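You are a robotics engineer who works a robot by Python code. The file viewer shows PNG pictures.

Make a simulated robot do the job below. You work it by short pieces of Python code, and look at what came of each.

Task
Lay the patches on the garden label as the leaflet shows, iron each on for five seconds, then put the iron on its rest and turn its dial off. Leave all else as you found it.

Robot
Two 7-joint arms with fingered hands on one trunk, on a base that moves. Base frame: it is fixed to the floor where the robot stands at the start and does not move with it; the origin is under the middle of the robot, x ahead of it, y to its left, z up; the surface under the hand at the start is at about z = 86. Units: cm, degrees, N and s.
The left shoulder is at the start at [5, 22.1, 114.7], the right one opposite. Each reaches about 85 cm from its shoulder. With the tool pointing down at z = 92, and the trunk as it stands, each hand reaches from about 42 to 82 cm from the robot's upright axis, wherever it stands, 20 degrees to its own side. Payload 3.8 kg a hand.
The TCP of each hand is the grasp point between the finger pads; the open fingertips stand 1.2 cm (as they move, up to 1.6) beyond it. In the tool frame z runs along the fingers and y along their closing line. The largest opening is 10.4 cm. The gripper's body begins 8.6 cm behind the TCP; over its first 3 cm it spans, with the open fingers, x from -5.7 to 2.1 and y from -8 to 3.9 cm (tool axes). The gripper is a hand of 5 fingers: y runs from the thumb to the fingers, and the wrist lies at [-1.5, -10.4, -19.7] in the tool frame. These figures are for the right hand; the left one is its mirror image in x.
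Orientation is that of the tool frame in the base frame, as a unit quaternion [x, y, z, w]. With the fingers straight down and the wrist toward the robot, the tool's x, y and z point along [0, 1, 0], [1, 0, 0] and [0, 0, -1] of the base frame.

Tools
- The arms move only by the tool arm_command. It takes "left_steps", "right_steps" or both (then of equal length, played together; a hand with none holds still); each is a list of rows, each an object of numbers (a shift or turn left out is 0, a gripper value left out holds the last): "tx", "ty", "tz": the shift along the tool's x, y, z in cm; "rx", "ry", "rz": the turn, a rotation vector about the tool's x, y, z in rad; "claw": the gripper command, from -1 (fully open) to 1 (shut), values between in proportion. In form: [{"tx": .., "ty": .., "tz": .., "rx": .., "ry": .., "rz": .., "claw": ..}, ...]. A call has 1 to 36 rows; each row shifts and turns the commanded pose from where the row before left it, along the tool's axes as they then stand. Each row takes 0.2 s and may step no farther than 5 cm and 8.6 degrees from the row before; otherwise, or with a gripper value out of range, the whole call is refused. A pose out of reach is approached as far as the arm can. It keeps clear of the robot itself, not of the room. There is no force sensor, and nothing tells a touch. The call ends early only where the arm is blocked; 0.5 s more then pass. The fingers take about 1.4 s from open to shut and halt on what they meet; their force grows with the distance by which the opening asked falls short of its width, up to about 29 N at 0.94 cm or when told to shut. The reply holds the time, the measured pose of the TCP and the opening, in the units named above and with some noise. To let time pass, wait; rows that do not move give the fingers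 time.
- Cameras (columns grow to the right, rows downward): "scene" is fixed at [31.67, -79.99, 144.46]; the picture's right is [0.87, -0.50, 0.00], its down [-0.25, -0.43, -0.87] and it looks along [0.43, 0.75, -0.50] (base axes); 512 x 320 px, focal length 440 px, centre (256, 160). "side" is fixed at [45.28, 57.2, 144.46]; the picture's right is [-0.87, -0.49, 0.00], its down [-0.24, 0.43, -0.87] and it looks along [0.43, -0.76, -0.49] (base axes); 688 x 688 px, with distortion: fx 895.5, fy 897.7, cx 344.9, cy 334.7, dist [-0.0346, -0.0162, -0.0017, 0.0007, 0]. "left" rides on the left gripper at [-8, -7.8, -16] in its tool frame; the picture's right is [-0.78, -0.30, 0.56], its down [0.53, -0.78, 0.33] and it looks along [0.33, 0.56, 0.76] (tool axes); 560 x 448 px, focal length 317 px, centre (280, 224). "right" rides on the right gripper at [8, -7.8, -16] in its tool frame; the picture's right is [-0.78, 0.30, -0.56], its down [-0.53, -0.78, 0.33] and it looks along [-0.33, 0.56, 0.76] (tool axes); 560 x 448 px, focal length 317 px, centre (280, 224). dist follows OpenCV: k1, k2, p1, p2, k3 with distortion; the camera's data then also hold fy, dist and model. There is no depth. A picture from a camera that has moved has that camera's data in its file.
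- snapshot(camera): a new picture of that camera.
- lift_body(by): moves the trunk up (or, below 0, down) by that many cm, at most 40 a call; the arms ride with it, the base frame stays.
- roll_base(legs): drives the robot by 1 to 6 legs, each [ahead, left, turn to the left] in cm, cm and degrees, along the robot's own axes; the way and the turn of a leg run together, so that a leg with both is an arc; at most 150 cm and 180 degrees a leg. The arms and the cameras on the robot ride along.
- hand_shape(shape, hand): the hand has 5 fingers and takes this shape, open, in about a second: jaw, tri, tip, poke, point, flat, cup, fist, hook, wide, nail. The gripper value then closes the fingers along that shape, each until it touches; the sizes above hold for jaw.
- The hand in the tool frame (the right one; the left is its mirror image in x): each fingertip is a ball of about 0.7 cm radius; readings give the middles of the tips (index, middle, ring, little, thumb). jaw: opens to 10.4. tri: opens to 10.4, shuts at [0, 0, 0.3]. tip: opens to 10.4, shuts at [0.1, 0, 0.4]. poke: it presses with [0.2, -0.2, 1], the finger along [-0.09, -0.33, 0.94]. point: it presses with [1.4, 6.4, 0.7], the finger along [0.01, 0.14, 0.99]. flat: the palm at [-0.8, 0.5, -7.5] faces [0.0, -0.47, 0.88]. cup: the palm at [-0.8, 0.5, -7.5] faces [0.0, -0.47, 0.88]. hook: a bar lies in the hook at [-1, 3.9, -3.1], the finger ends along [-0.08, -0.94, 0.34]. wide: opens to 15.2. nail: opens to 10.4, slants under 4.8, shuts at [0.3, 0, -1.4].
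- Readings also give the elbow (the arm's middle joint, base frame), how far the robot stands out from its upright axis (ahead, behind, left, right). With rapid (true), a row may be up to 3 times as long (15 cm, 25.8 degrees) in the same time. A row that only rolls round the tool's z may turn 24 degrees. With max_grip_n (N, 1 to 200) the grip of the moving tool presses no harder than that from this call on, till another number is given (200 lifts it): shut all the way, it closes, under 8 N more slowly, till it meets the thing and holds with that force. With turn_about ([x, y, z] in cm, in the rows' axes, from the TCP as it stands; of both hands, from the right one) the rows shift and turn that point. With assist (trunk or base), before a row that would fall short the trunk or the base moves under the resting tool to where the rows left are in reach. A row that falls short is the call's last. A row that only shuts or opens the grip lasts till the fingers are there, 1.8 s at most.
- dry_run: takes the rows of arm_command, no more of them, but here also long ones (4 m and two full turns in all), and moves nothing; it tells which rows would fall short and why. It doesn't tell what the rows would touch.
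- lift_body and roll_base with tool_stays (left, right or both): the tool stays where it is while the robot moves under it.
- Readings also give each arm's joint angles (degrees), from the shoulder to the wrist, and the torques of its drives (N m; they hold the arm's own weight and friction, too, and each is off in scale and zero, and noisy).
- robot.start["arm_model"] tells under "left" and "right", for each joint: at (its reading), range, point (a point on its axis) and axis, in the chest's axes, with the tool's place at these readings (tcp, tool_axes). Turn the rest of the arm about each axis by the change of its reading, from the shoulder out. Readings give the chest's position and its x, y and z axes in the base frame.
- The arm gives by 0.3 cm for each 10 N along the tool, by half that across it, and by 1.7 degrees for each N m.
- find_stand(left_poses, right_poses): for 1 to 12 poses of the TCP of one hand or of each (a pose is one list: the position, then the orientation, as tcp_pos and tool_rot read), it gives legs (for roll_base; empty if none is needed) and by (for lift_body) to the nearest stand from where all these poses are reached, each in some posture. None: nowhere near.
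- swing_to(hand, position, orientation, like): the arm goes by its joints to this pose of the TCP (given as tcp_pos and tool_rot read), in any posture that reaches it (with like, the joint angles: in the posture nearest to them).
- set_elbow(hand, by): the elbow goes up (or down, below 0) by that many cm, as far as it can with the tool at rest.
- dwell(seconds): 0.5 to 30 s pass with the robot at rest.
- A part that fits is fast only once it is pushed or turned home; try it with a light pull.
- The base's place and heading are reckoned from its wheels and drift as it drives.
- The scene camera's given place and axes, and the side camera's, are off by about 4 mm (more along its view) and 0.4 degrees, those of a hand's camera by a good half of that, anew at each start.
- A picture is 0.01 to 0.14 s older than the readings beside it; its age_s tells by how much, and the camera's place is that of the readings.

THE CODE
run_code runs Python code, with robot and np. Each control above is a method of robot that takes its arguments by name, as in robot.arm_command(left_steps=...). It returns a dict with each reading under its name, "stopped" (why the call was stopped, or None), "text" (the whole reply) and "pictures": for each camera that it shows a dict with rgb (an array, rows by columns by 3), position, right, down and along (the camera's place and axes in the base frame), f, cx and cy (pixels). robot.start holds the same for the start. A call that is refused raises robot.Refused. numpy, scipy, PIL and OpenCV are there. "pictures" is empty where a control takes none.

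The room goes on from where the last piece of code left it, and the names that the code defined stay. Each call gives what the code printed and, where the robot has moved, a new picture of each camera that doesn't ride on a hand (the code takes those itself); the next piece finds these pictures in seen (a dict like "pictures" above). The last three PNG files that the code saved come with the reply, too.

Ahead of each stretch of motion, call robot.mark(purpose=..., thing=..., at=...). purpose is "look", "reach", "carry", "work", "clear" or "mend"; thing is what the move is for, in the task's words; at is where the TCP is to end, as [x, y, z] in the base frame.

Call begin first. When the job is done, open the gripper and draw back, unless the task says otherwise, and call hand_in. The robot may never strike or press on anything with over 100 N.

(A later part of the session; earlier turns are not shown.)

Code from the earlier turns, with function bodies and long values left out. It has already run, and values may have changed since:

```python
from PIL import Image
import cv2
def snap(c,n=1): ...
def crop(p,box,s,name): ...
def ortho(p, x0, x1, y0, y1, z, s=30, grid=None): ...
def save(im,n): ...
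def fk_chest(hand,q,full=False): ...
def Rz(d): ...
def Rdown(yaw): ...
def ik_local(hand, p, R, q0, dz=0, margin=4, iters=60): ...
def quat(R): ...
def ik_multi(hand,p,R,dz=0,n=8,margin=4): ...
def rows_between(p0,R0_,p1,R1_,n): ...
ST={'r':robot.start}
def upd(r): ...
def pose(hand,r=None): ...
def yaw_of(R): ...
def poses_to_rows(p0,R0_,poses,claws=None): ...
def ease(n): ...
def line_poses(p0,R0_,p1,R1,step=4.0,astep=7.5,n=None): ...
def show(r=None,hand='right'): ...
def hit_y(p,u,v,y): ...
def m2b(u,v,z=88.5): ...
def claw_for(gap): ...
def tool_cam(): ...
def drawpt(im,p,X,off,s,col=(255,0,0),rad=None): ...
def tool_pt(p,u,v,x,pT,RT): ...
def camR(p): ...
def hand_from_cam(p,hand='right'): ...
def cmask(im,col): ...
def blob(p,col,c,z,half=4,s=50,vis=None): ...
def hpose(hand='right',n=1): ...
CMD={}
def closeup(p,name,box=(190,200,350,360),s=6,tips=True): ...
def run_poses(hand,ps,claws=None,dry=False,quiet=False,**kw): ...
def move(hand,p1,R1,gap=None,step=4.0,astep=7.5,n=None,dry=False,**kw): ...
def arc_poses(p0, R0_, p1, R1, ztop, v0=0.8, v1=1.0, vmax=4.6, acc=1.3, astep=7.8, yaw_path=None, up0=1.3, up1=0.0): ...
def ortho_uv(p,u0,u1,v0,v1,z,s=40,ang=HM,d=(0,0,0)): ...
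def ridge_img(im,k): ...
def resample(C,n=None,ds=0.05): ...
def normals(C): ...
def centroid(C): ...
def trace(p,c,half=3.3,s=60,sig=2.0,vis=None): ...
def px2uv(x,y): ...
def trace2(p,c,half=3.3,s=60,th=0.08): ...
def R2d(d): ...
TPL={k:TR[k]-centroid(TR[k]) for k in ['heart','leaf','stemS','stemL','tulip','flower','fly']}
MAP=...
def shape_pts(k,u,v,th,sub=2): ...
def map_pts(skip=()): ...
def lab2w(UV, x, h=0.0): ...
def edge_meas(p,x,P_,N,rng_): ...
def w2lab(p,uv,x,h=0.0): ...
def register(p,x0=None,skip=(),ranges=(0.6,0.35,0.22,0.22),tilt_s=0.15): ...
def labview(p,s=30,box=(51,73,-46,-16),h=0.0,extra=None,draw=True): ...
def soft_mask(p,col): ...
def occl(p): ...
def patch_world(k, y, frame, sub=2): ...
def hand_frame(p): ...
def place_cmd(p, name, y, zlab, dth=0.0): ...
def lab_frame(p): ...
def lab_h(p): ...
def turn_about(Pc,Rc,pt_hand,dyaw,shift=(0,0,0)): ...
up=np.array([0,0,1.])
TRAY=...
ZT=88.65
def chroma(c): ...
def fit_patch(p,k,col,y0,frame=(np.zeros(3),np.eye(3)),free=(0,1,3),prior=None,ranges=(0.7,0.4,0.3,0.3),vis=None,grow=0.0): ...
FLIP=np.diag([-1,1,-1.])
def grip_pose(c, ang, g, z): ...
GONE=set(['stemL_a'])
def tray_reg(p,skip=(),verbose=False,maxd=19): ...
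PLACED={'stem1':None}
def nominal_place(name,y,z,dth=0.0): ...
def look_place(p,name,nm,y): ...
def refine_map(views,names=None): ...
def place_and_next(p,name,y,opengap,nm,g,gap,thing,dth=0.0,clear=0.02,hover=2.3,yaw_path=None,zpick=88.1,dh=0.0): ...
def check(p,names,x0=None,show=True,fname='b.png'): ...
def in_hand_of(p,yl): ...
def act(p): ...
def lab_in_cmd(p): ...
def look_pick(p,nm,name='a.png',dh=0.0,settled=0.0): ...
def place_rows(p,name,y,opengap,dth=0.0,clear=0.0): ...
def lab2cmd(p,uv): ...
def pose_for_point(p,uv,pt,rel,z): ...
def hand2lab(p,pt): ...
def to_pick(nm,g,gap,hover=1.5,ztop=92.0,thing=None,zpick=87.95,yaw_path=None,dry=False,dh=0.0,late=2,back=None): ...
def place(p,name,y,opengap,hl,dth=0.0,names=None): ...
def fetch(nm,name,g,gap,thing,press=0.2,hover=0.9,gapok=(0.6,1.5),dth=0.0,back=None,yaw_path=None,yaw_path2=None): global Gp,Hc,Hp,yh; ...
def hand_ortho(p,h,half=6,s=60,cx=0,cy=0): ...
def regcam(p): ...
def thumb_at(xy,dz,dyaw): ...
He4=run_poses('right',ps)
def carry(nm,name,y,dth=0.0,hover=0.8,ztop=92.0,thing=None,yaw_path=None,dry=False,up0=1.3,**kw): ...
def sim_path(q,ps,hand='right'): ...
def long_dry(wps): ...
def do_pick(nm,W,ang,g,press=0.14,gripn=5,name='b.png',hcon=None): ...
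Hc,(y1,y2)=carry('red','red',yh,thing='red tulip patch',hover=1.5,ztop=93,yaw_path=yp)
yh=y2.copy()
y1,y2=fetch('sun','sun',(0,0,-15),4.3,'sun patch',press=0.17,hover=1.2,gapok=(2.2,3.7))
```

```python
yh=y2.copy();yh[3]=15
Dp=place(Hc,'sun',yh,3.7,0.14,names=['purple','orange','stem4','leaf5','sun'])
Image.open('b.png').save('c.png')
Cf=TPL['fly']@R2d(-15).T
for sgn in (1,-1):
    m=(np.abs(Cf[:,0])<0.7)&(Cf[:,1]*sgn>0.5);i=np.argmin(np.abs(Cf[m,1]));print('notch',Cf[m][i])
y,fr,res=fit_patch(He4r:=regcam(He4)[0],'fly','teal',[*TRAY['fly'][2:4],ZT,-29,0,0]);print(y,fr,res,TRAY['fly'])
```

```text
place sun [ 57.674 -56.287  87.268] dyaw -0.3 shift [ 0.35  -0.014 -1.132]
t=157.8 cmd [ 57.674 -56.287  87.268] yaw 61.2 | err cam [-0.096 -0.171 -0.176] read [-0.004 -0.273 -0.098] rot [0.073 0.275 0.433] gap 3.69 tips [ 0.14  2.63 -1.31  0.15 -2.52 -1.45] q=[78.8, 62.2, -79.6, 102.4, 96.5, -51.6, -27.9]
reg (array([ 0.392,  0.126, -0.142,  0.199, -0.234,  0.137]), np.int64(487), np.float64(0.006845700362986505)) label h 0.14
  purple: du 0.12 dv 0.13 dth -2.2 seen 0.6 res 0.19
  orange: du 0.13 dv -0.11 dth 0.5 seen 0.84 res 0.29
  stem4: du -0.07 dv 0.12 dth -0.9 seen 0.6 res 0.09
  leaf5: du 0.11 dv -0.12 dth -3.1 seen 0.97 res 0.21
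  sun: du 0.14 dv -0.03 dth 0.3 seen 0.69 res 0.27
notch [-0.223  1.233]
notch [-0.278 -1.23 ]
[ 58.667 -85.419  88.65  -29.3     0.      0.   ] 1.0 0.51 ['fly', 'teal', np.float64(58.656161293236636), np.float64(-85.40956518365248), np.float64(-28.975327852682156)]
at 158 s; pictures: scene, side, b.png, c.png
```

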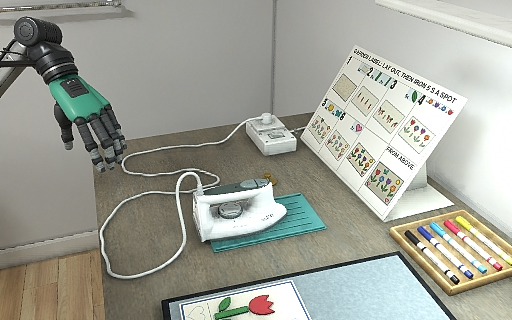

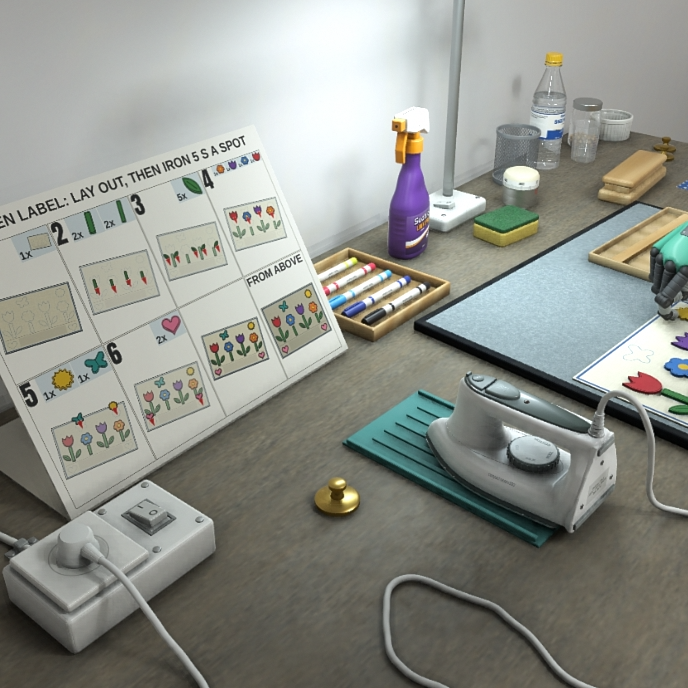

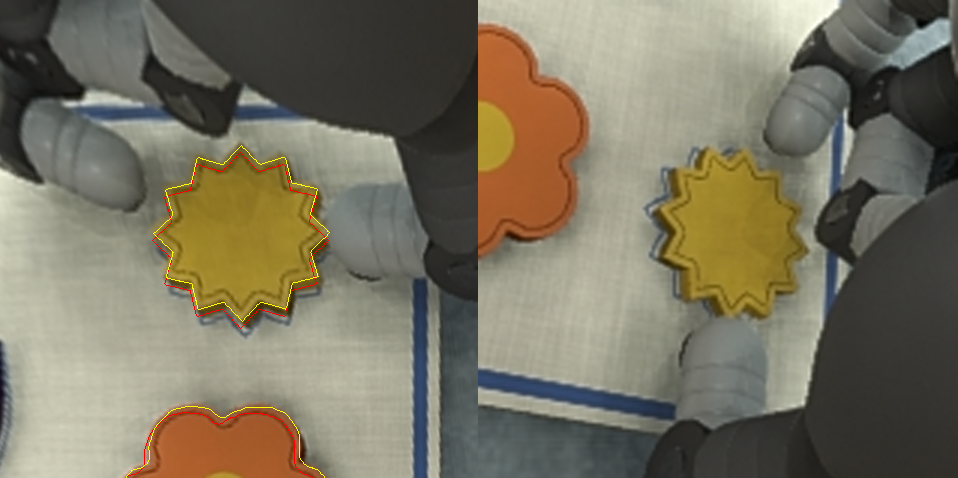

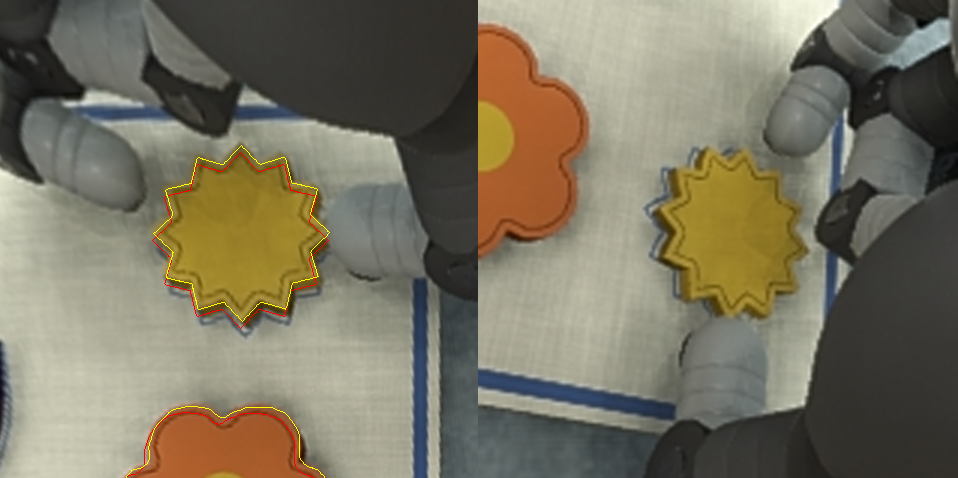

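```python
g=(-0.26,-0.07,15)
Hp,(W,ang)=to_pick('fly',g,3.35,thing='butterfly patch')
assert np.linalg.norm(W[:2]-TRAY['fly'][2:4])<0.7
Gp,yh=do_pick('fly',W,ang,g,press=0.15)
```

```text
t=160.4 cmd [ 58.536 -85.201  89.45 ] yaw 76.0 | err cam [ 0.226  0.095 -0.236] read [ 0.234  0.051 -0.23 ] rot [0.218 0.226 0.032] gap 3.49 tips [ 0.16  2.4  -1.42  0.21 -2.49 -1.46] q=[77.9, 63.7, -68.2, 52.3, 118.0, -87.6, -90.4]
fly h reg None h pose -0.8 in hand [  0.063  -0.134  -0.797 -14.088] 0.77 0.22 -> world [ 58.654 -85.365  88.592] -28.1 moved [-0.002  0.045]
t=162.2 cmd [ 58.614 -85.407  88.062] yaw 76.9 | err cam [0.067 0.166 0.058] read [0.126 0.097 0.168] rot [-0.346  0.034  0.267] gap 3.15 tips [ 0.14  2.23 -1.37  0.14 -2.1  -1.56] q=[80.5, 63.7, -73.6, 51.5, 120.5, -86.5, -92.7]
torques [10.9, 2.89, 4.68, 0.77, 0.28, 0.07, -0.06] act z 88.17
held [ -0.034   0.054   0.42  -14.889] 0.78 0.37 h None
at 162 s; pictures: scene, side, a.png, b.png
```

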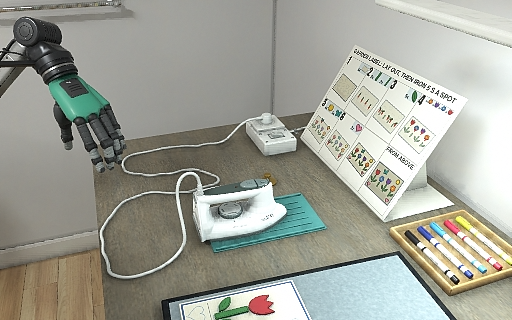

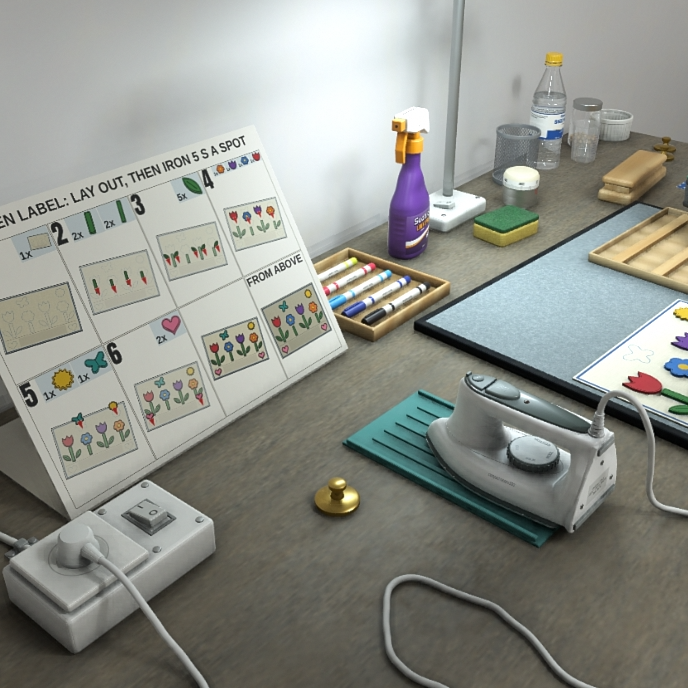

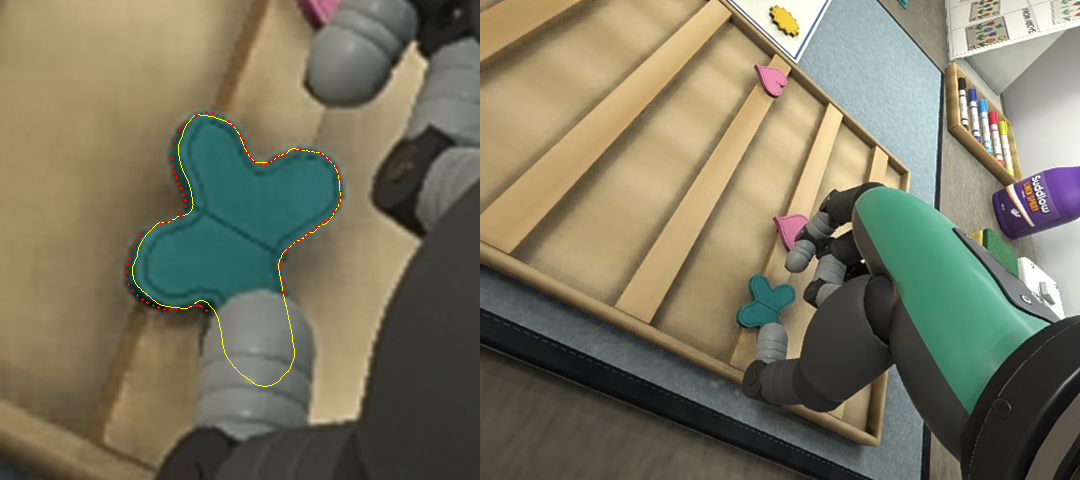

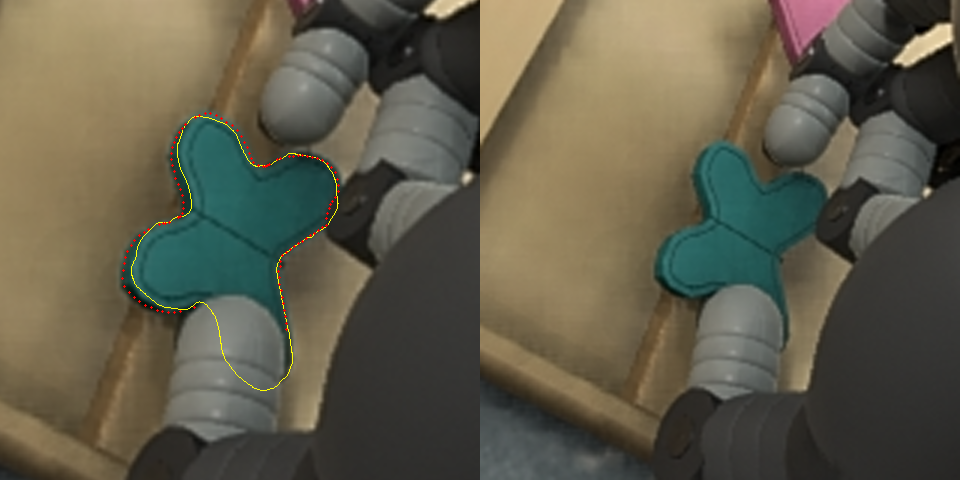

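```python
y,fr,res=fit_patch(Gp,'fly','teal',[0,0,0.25,-15,0,0],hand_frame(Gp));print(y,fr,res)
im=hand_ortho(Gp,0.39,half=6,s=70);C,_=shape_pts('fly',y[0],y[1],y[3],1)
cv2.polylines(im,[np.round(np.c_[(6-C[:,1])*70,(6-C[:,0])*70]*16).astype(np.int32)],True,(255,255,0),1,shift=4)
for t in Gp['tips'][[0,4]]: cv2.circle(im,(int((6-t[1]-0.13)*70),int((6+t[0])*70)),int(0.55*70),(0,255,255),1)
save(im,'a.png');closeup(Gp,'b.png',box=(215,235,325,385),s=7,tips=False);
```

```text
[  0.05    0.142   0.25  -14.799   0.      0.   ] 0.79 0.38
at 162 s; pictures: a.png, b.png
```

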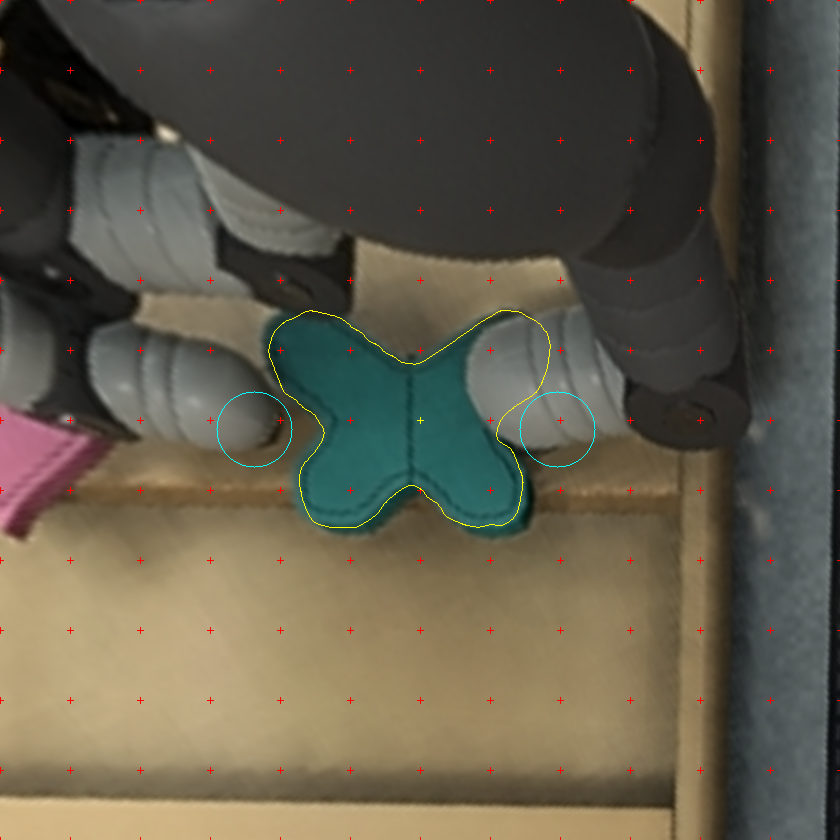

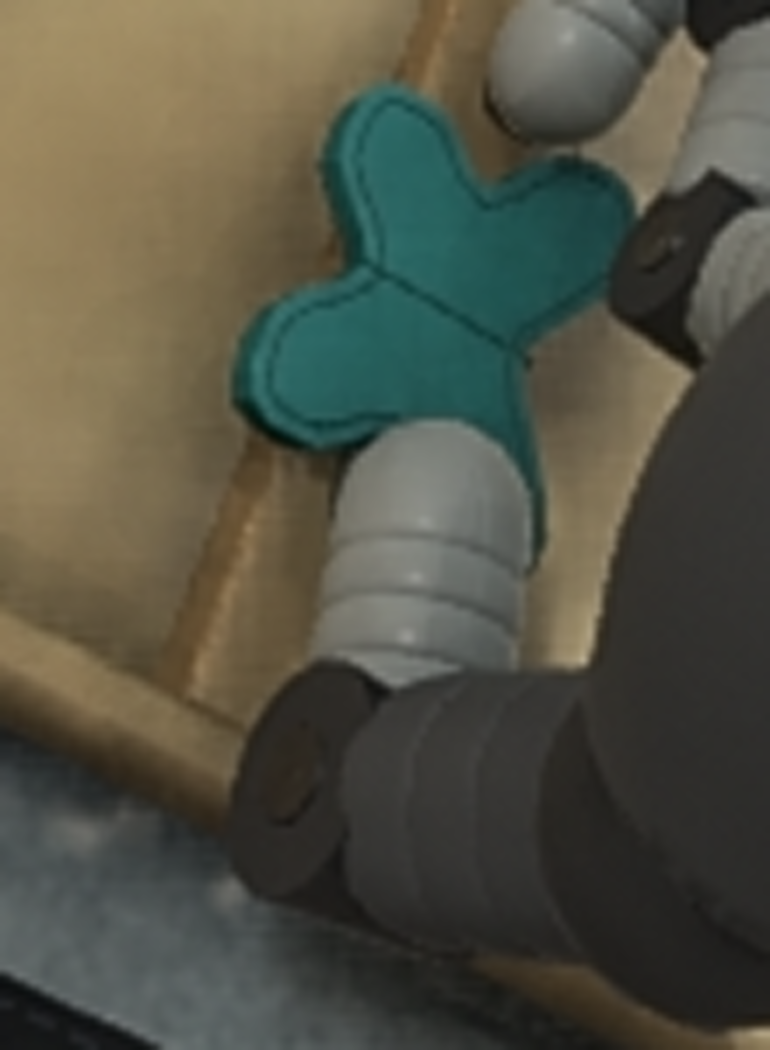

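```python
P0,R0c=CMD['right'];A0=R0c@FLIP
Pa=P0+A0@np.array([-0.05,-0.05,0.3]);Pb=P0+A0@np.array([-0.18,-0.05,0.0]);Pb[2]=88.03
robot.mark(purpose='mend',thing='butterfly patch',at=list(map(float,Pb)))
Gp=run_poses('right',[(Pa,R0c),(Pa,R0c),(Pb+0.12*up,R0c),(Pb,R0c),(Pb,R0c)],[claw_for(3.9),claw_for(3.9),None,None,1.0],max_grip_n=5);print(ST['r']['right_joint torques'],act(Gp))
vis=[];yh,fr,res=fit_patch(Gp,'fly','teal',[0.1,0.1,0.42,-15,0,0],hand_frame(Gp),vis=vis);print(yh,fr,res)
save(np.hstack([vis[0],hand_ortho(Gp,0.55,s=40)]),'a.png')
```

```text
t=164.4 cmd [ 58.428 -85.415  88.03 ] yaw 76.9 | err cam [ 0.099  0.062 -0.141] read [ 0.002  0.055 -0.1  ] rot [0.034 0.144 0.097] gap 3.34 tips [ 0.14  2.23 -1.37  0.22 -2.47 -1.5 ] q=[79.9, 64.4, -73.3, 52.4, 120.9, -86.2, -92.6]
[12.31, 3.03, 5.47, 0.35, 0.29, -0.15, -0.1] [ 58.479 -85.357  87.91 ]
[  0.286   0.135   0.42  -13.287   0.      0.   ] 0.86 0.39
at 164 s; pictures: scene, side, a.png
```

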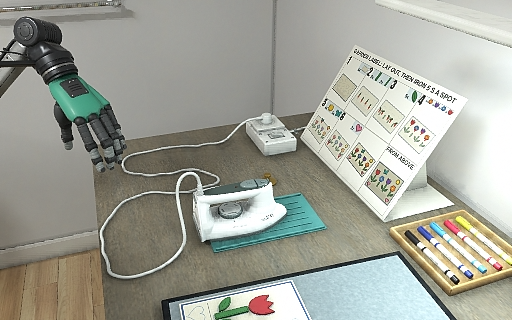

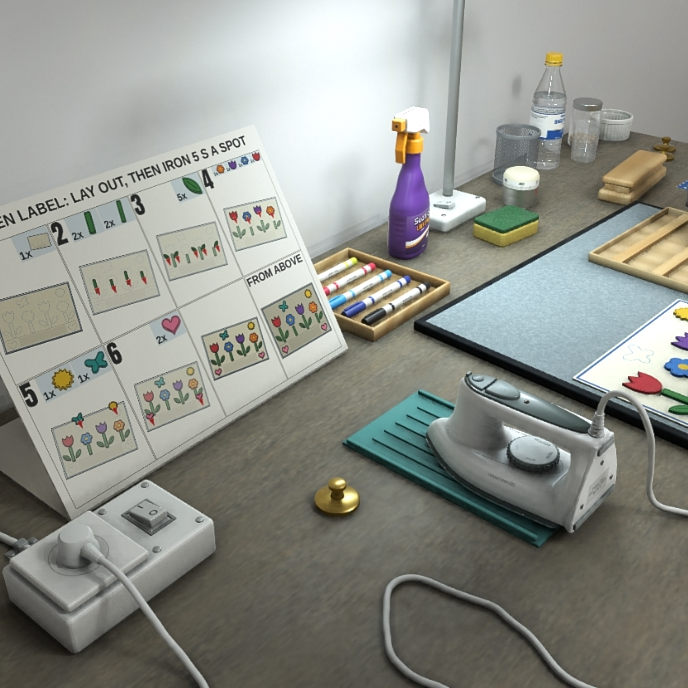

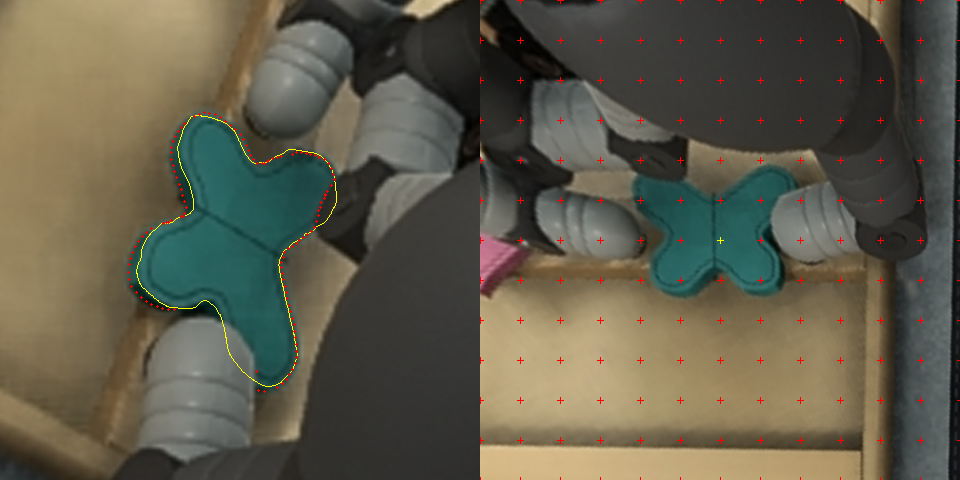

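```python
Hc,(y1,y2)=carry('fly','fly',yh,thing='butterfly patch',hover=1.2)
```

```text
t=167.7 cmd [ 60.178 -43.02   88.4  ] yaw 89.7 | err cam [ 0.127  0.213 -0.246] read [ 0.052 -0.01  -0.24 ] rot [-0.064 -0.09   0.202] gap 3.2 tips [ 0.14  2.23 -1.37  0.22 -2.47 -1.5 ] q=[82.9, 34.5, -79.5, 81.0, 105.2, -64.3, -50.7]
reg (array([ 0.353,  0.456, -0.065,  0.364, -0.22 , -0.19 ]), np.int64(402), np.float64(0.002914254607676868)) label h -0.86
flat fit [  0.24    0.095   0.42  -12.529] 0.7 0.44
tilt fit [  0.247   0.108   0.414 -13.745  -0.833  -3.305] 0.68 0.31
at 168 s; pictures: scene, side, a.png
```

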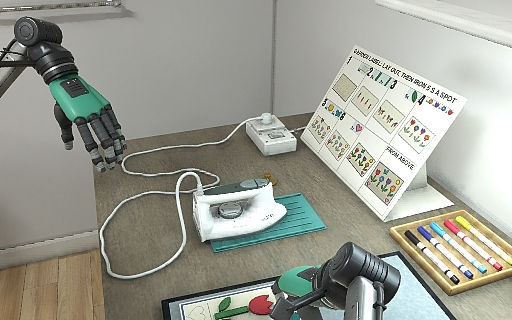

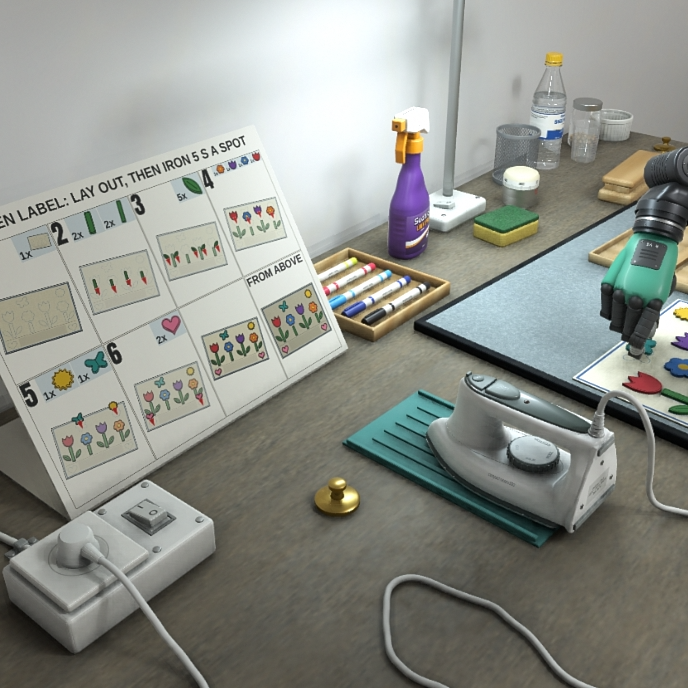

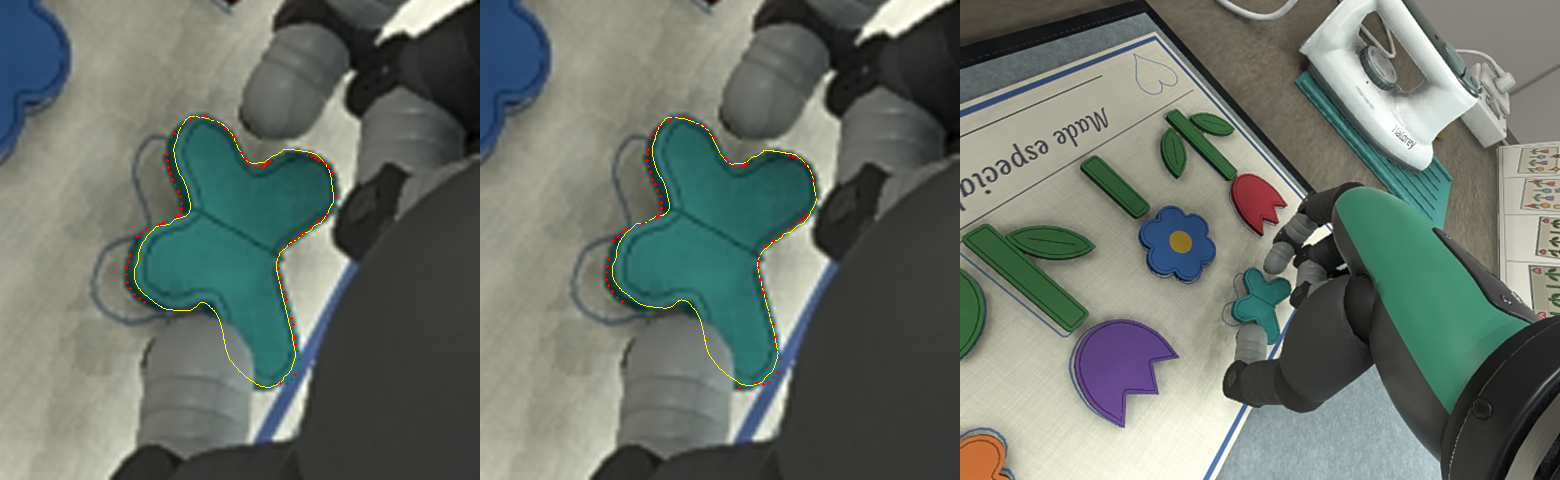

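```python
Dp=place(Hc,'fly',0.3*y1+0.7*y2,3.95,0.15,names=['stem1','leaf2','stem2','red','blue','purple','stem3','fly'])
Image.open('b.png').save('c.png')
assert np.hypot(*(PLACED['fly'][:2]-MAP['fly'][1:3]))<0.3
C=TPL['heart'];GH={}
for lo,hi in((30,60),(120,150)):
    a=min(range(lo,hi),key=lambda a:np.ptp(C@R2d(a)[:,0]));n_=R2d(a)[:,0];t_=np.array([n_[1],-n_[0]]);s=C@n_
    lobe=C[s>s.max()-0.03].mean(0) if lo==30 else C[s<s.min()+0.03].mean(0)
    c=n_*(s.max()+s.min())/2+t_*(lobe@t_);GH[lo]=(c[0],c[1],a-90);print(a,np.ptp(s),c)
y1,y2=fetch('heart_b','heart1',GH[30],3.65,'heart patch',press=0.17,hover=1.2,gapok=(1.8,2.9))
```

```text
place fly [ 60.236 -42.987  87.389] dyaw -0.0 shift [ 0.058  0.033 -1.011]
t=169.6 cmd [ 60.236 -42.987  87.389] yaw 89.7 | err cam [ 0.108  0.156 -0.387] read [ 0.184  0.137 -0.309] rot [-0.079 -0.089  0.252] gap 3.95 tips [ 0.04  2.66 -1.31  0.11 -2.72 -1.49] q=[81.9, 34.0, -79.6, 80.3, 104.7, -63.6, -51.4]
reg (array([ 0.348,  0.318, -0.153,  0.34 , -0.216, -0.09 ]), np.int64(356), np.float64(0.0034015586329605306)) label h 0.19
  stem1: du 0.19 dv 0.04 dth 1.1 seen 0.73 res 0.13
  leaf2: du -0.02 dv 0.00 dth -0.2 seen 0.96 res 0.1
  stem2: du -0.03 dv -0.13 dth 0.9 seen 1.0 res 0.19
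  red: du -0.05 dv 0.21 dth -2.7 seen 0.61 res 0.16
  blue: du -0.08 dv 0.09 dth -0.7 seen 0.89 res 0.36
  purple: du 0.10 dv 0.13 dth -1.8 seen 0.93 res 0.44
  stem3: du -0.01 dv 0.32 dth -1.2 seen 0.78 res 0.31
  fly: du -0.01 dv 0.08 dth -0.8 seen 0.73 res 0.24
47 2.754719008693861 [-0.106  0.368]
134 2.764366037074077 [-0.104 -0.376]
t=172.6 cmd [ 59.97  -79.454  89.45 ] yaw 32.2 | err cam [ 0.033 -0.044 -0.178] read [-0.02  -0.036 -0.03 ] rot [-0.062  0.323  0.26 ] gap 3.71 tips [ 0.26  2.47 -1.43  0.19 -2.61 -1.61] q=[75.9, 80.0, -73.9, 89.9, 103.5, -51.0, -29.6]
heart_b h reg None h pose -0.93 in hand [ 0.413  0.089 -0.926 43.539] 0.88 0.33 -> world [ 60.243 -79.831  88.527] -14.3 moved [0.271 0.026]
t=174.6 cmd [ 60.319 -79.678  87.977] yaw 32.7 | err cam [ 0.019 -0.035 -0.314] read [ 0.001 -0.132 -0.167] rot [-0.218  0.297  0.138] gap 2.66 tips [ 0.19  1.91 -1.4   0.26 -2.25 -1.49] q=[82.5, 79.3, -82.8, 88.3, 106.0, -48.8, -31.9]
torques [11.66, 3.14, 8.02, 0.95, 0.23, 0.43, -0.09] act z 87.74
held [ 0.167  0.109  0.42  42.882] 0.87 0.79 h None
t=178.2 cmd [ 48.32  -32.364  88.4  ] yaw 33.1 | err cam [-0.029 -0.22  -0.297] read [-0.01  -0.166 -0.22 ] rot [0.063 0.234 0.295] gap 0.0 tips [ 0.53  0.34 -1.37  0.21 -0.67 -1.45] q=[81.8, 29.4, -87.4, 119.8, 43.4, -72.5, 61.0]
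reg (array([ 0.315,  0.168, -0.202,  0.403,  0.015,  0.009]), np.int64(154), np.float64(0.005006076159969052)) label h -0.95
flat fit [ 0.167  0.109  0.42  42.882] 0.0 9.0
tilt fit [ 0.167  0.109  0.42  42.882  0.     0.   ] 0.0 9.0
at 178 s; pictures: scene, side, c.png, b.png, a.png
```

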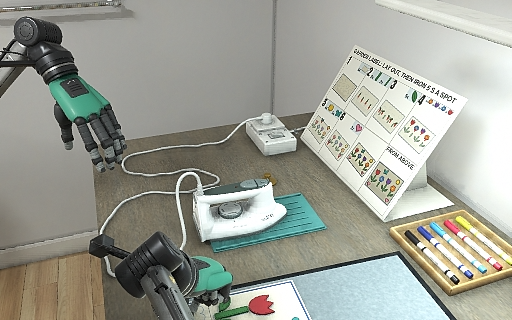

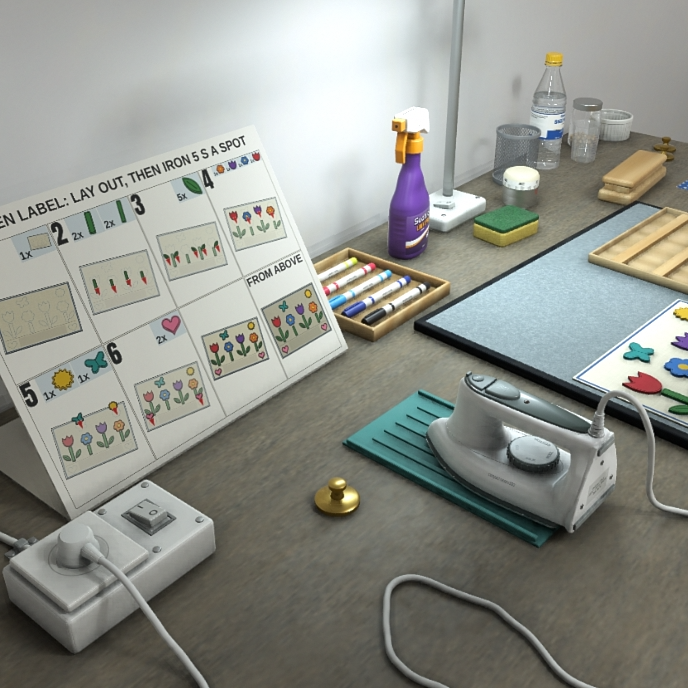

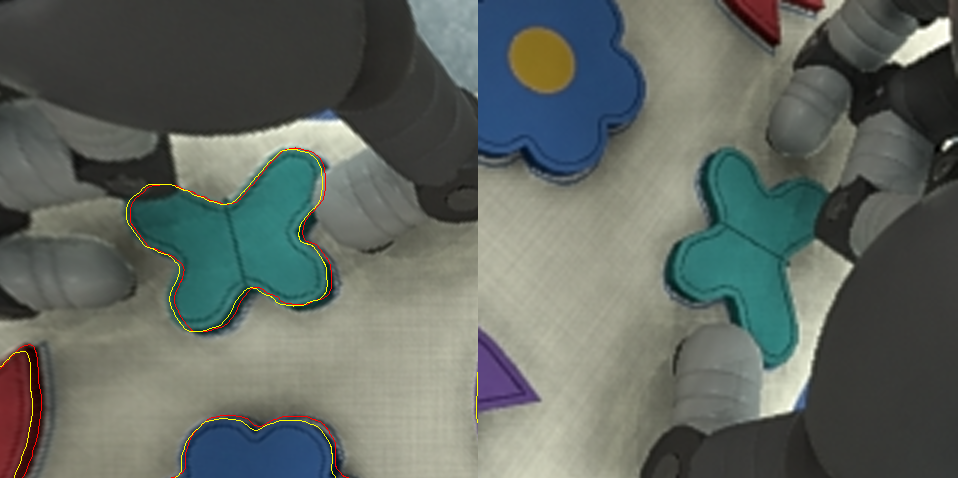

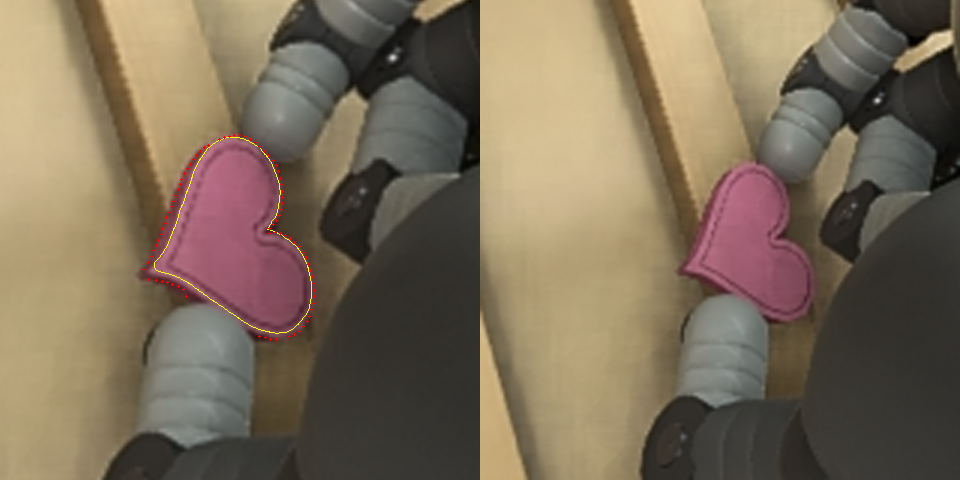

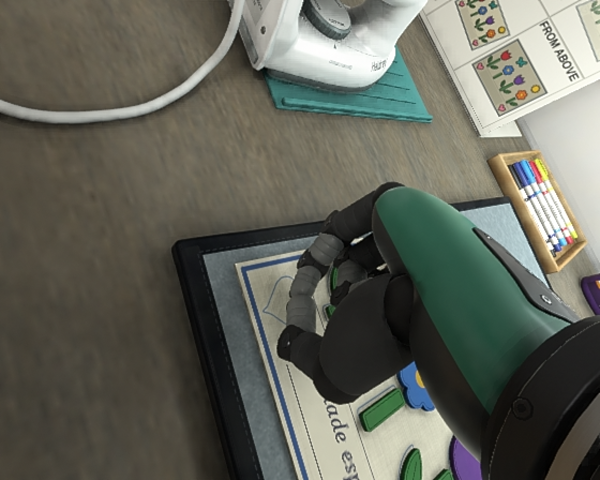

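```python
GONE.discard('heart_b')
Lx=snap('left',4);Sx=snap('side',3);Cx=snap('scene',3)
crop(Lx,(170,0,380,190),5,'a.png');crop(Sx,(540,170,688,440),4,'b.png');crop(Hc,(0,0,560,448),2,'c.png')
```

```text
at 178 s; pictures: a.png, b.png, c.png
```

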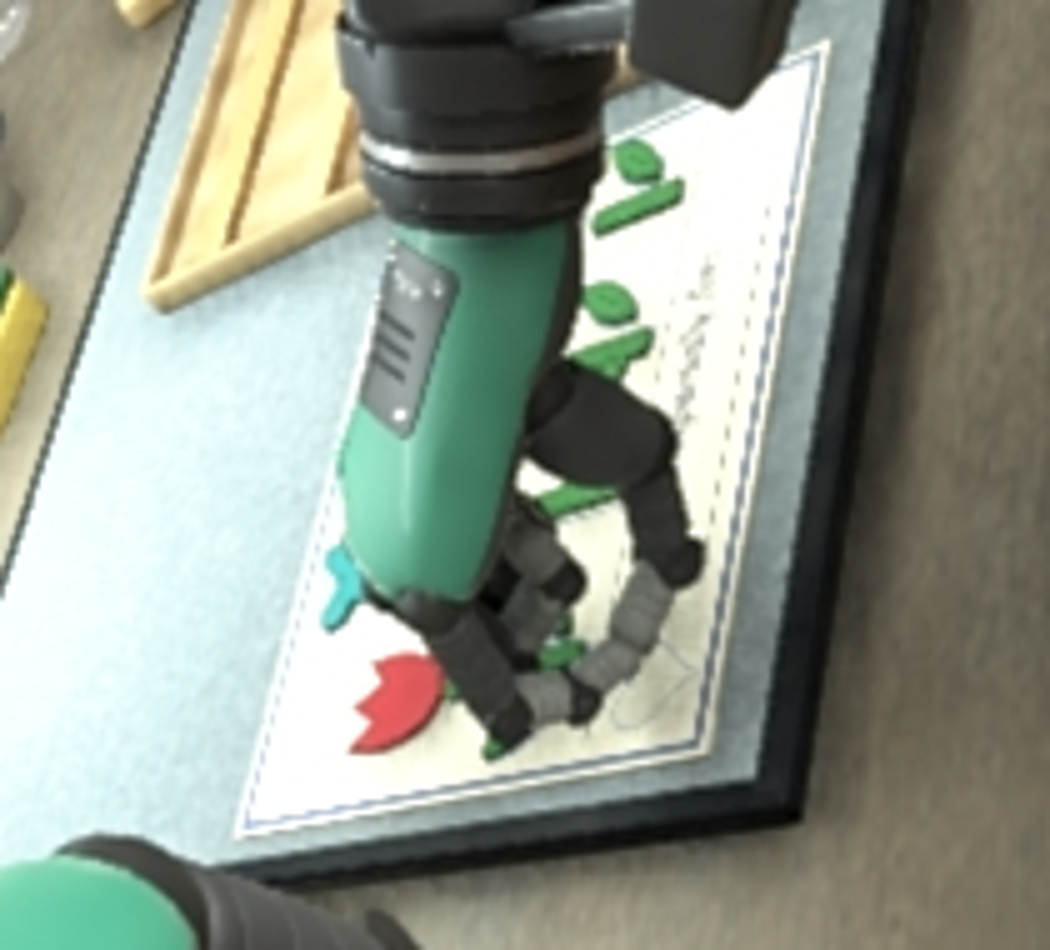

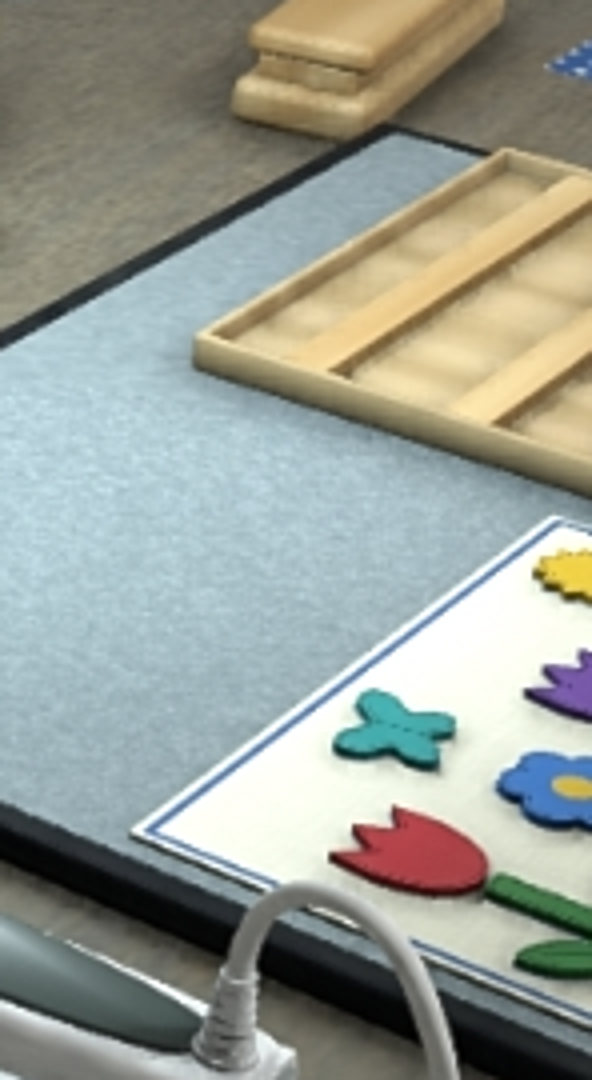

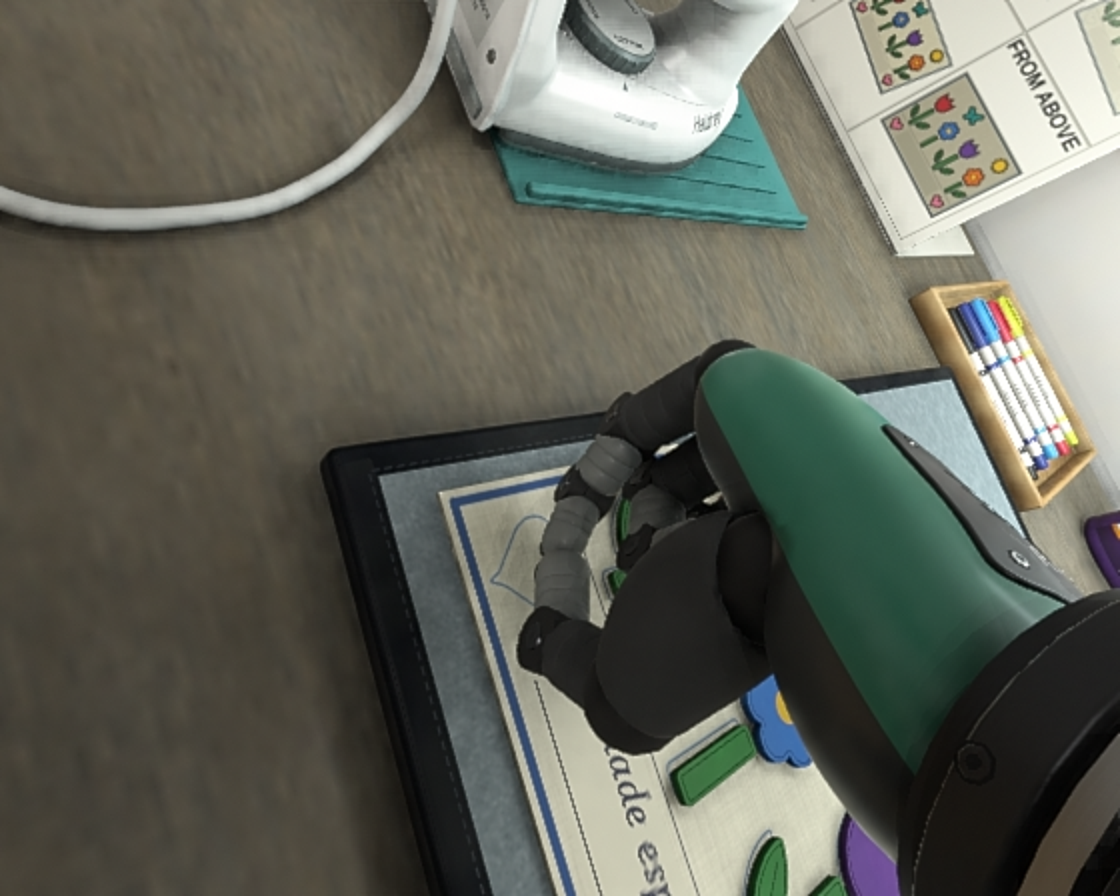

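```python
P1=np.array([60.5,-80.0,94.0]);R1_=Rdown(70)
ps=arc_poses(*CMD['right'],P1,R1_,94.5,v0=1.0,v1=1.2,up0=1.0)
cl=[claw_for(3.9)]*len(ps)
t_=run_poses('right',ps,cl,dry=True);assert t_.startswith('every'),t_
robot.mark(purpose='mend',thing='heart patch',at=list(map(float,P1)))
Hs=run_poses('right',ps,cl);crop(Hs,(0,0,560,448),2,'a.png')
Lx=snap('left',4);crop(Lx,(170,0,380,190),5,'b.png')
```

```text
t=181.6 cmd [ 60.5 -80.   94. ] yaw 70.0 | err cam [ 0.162 -0.011 -0.377] read [ 0.14 -0.19 -0.11] rot [-0.03  -0.086  0.1  ] gap 3.9 tips [ 0.11  2.67 -1.42  0.17 -2.69 -1.52] q=[82.9, 66.1, -69.4, 65.1, 117.0, -82.1, -73.6]
at 182 s; pictures: scene, side, a.png, b.png
```

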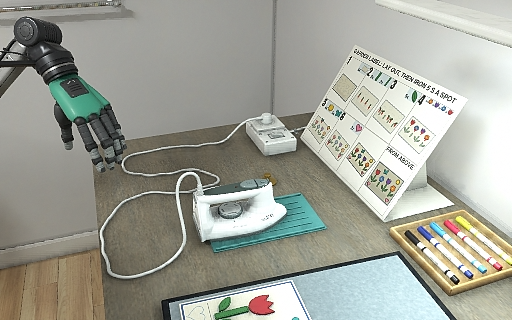

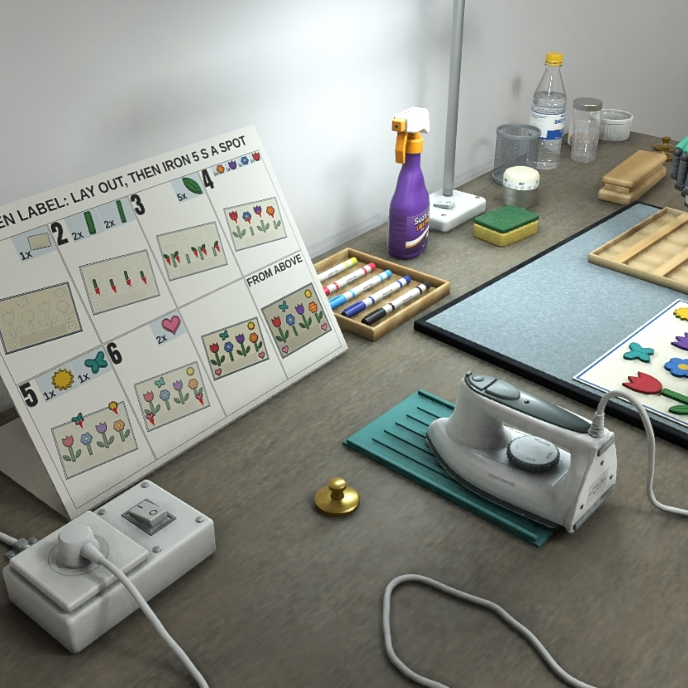

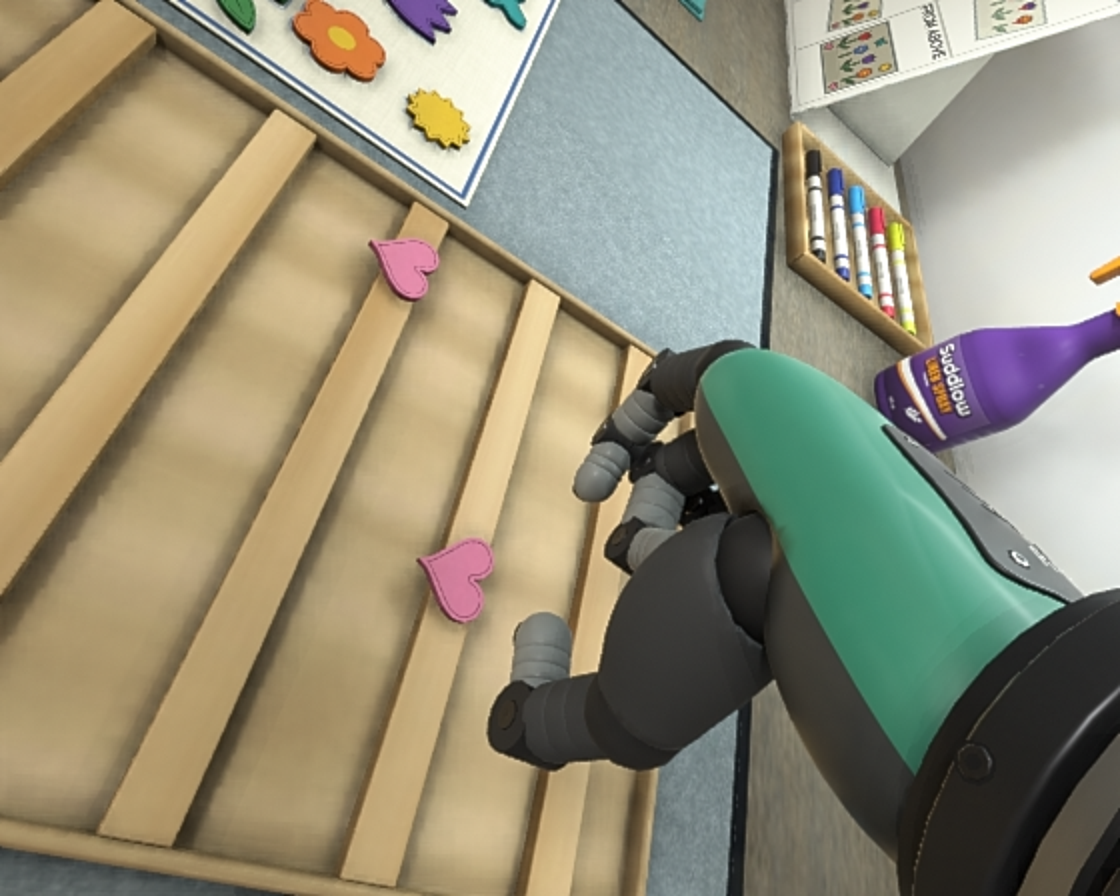

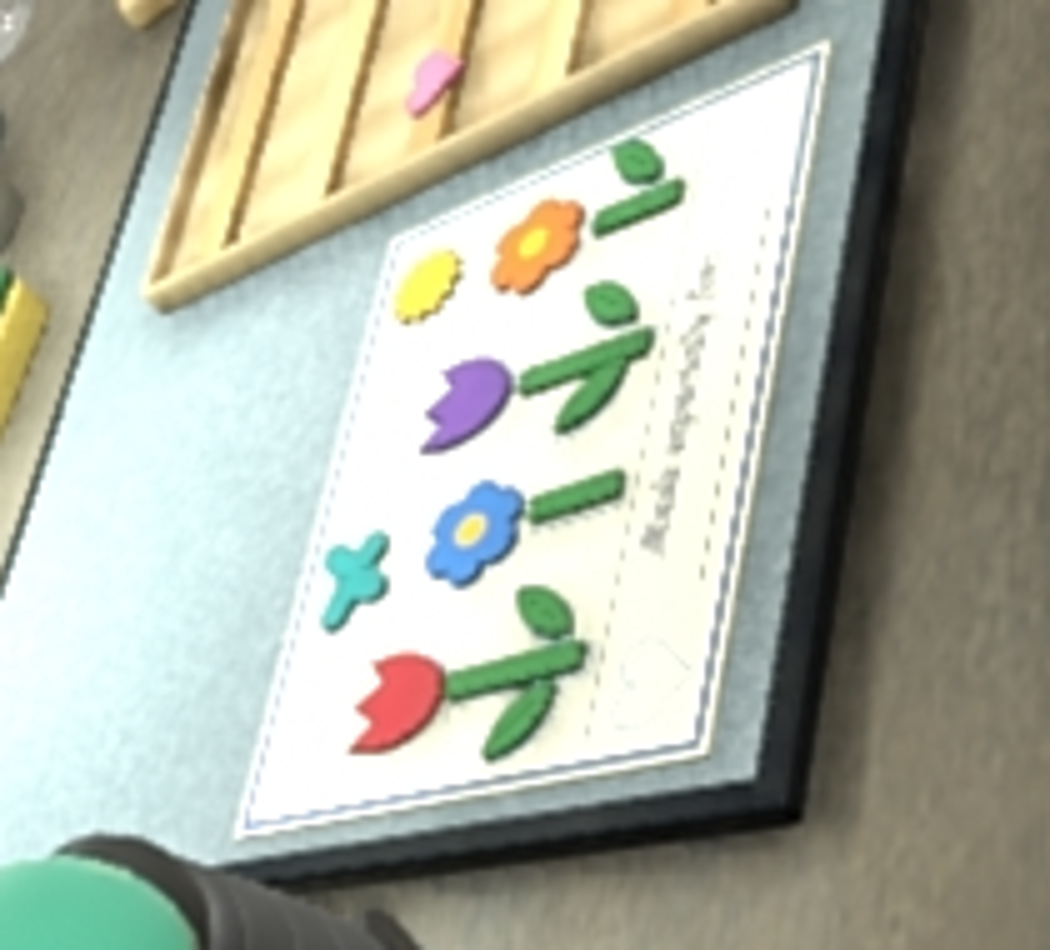

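```python
W,ang=look_pick(Hs,'heart_b',name=None);TRAY['heart_b'][2:]=[W[0]+0.08,W[1]-0.25,ang]
i=np.argmax(C[:,1]);j=np.argmin(C[:,1]);print(C[C[:,1]>C[i,1]-0.02].mean(0),C[C[:,1]<C[j,1]+0.02].mean(0))
g=(0.42,0,0)
P1,R1_=grip_pose(W,ang,g,89.45)
robot.mark(purpose='reach',thing='heart patch',at=[float(P1[0]),float(P1[1]),88.0])
Hp=move('right',P1,R1_,gap=4.15,step=2.5) if False else move('right',P1,R1_,step=2.2)
W,ang=look_pick(Hp,'heart_b',settled=0.5)
Gp,yh=do_pick('heart_b',W,ang,g,press=0.13)
```

```text
heart_b h reg None h pose -5.34 in hand [-0.608  0.42  -5.336  6.624] 0.99 0.28 -> world [ 60.173 -79.608  88.53 ] -13.4 moved [0.201 0.25 ]
[0.311 1.569] [ 0.332 -1.578]
t=182.8 cmd [ 60.804 -79.809  89.45 ] yaw 76.6 | err cam [ 0.172 -0.164 -0.464] read [ 0.246 -0.001 -0.33 ] rot [0.004 0.086 0.287] gap 3.9 tips [ 0.11  2.67 -1.42  0.17 -2.69 -1.52] q=[80.2, 61.5, -72.2, 58.2, 118.7, -82.5, -84.5]
heart_b h reg None h pose -0.63 in hand [-0.778  0.227 -0.633  1.027] 1.0 0.44 -> world [ 60.179 -79.504  88.674] -12.3 moved [-0.075  0.353]
t=184.4 cmd [ 60.813 -79.694  88.164] yaw 77.7 | err cam [ 0.07   0.06  -0.233] read [ 0.117 -0.026 -0.104] rot [0.033 0.018 0.157] gap 2.61 tips [ 0.31  1.9  -1.4   0.26 -2.2  -1.45] q=[79.1, 60.6, -72.1, 57.1, 118.7, -82.4, -86.2]
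torques [13.39, 3.75, 5.37, 0.51, 0.01, -0.18, -0.08] act z 88.0
held [-0.872  0.158  0.42   0.319] 0.94 0.57 h None
at 184 s; pictures: scene, side, a.png, b.png
```

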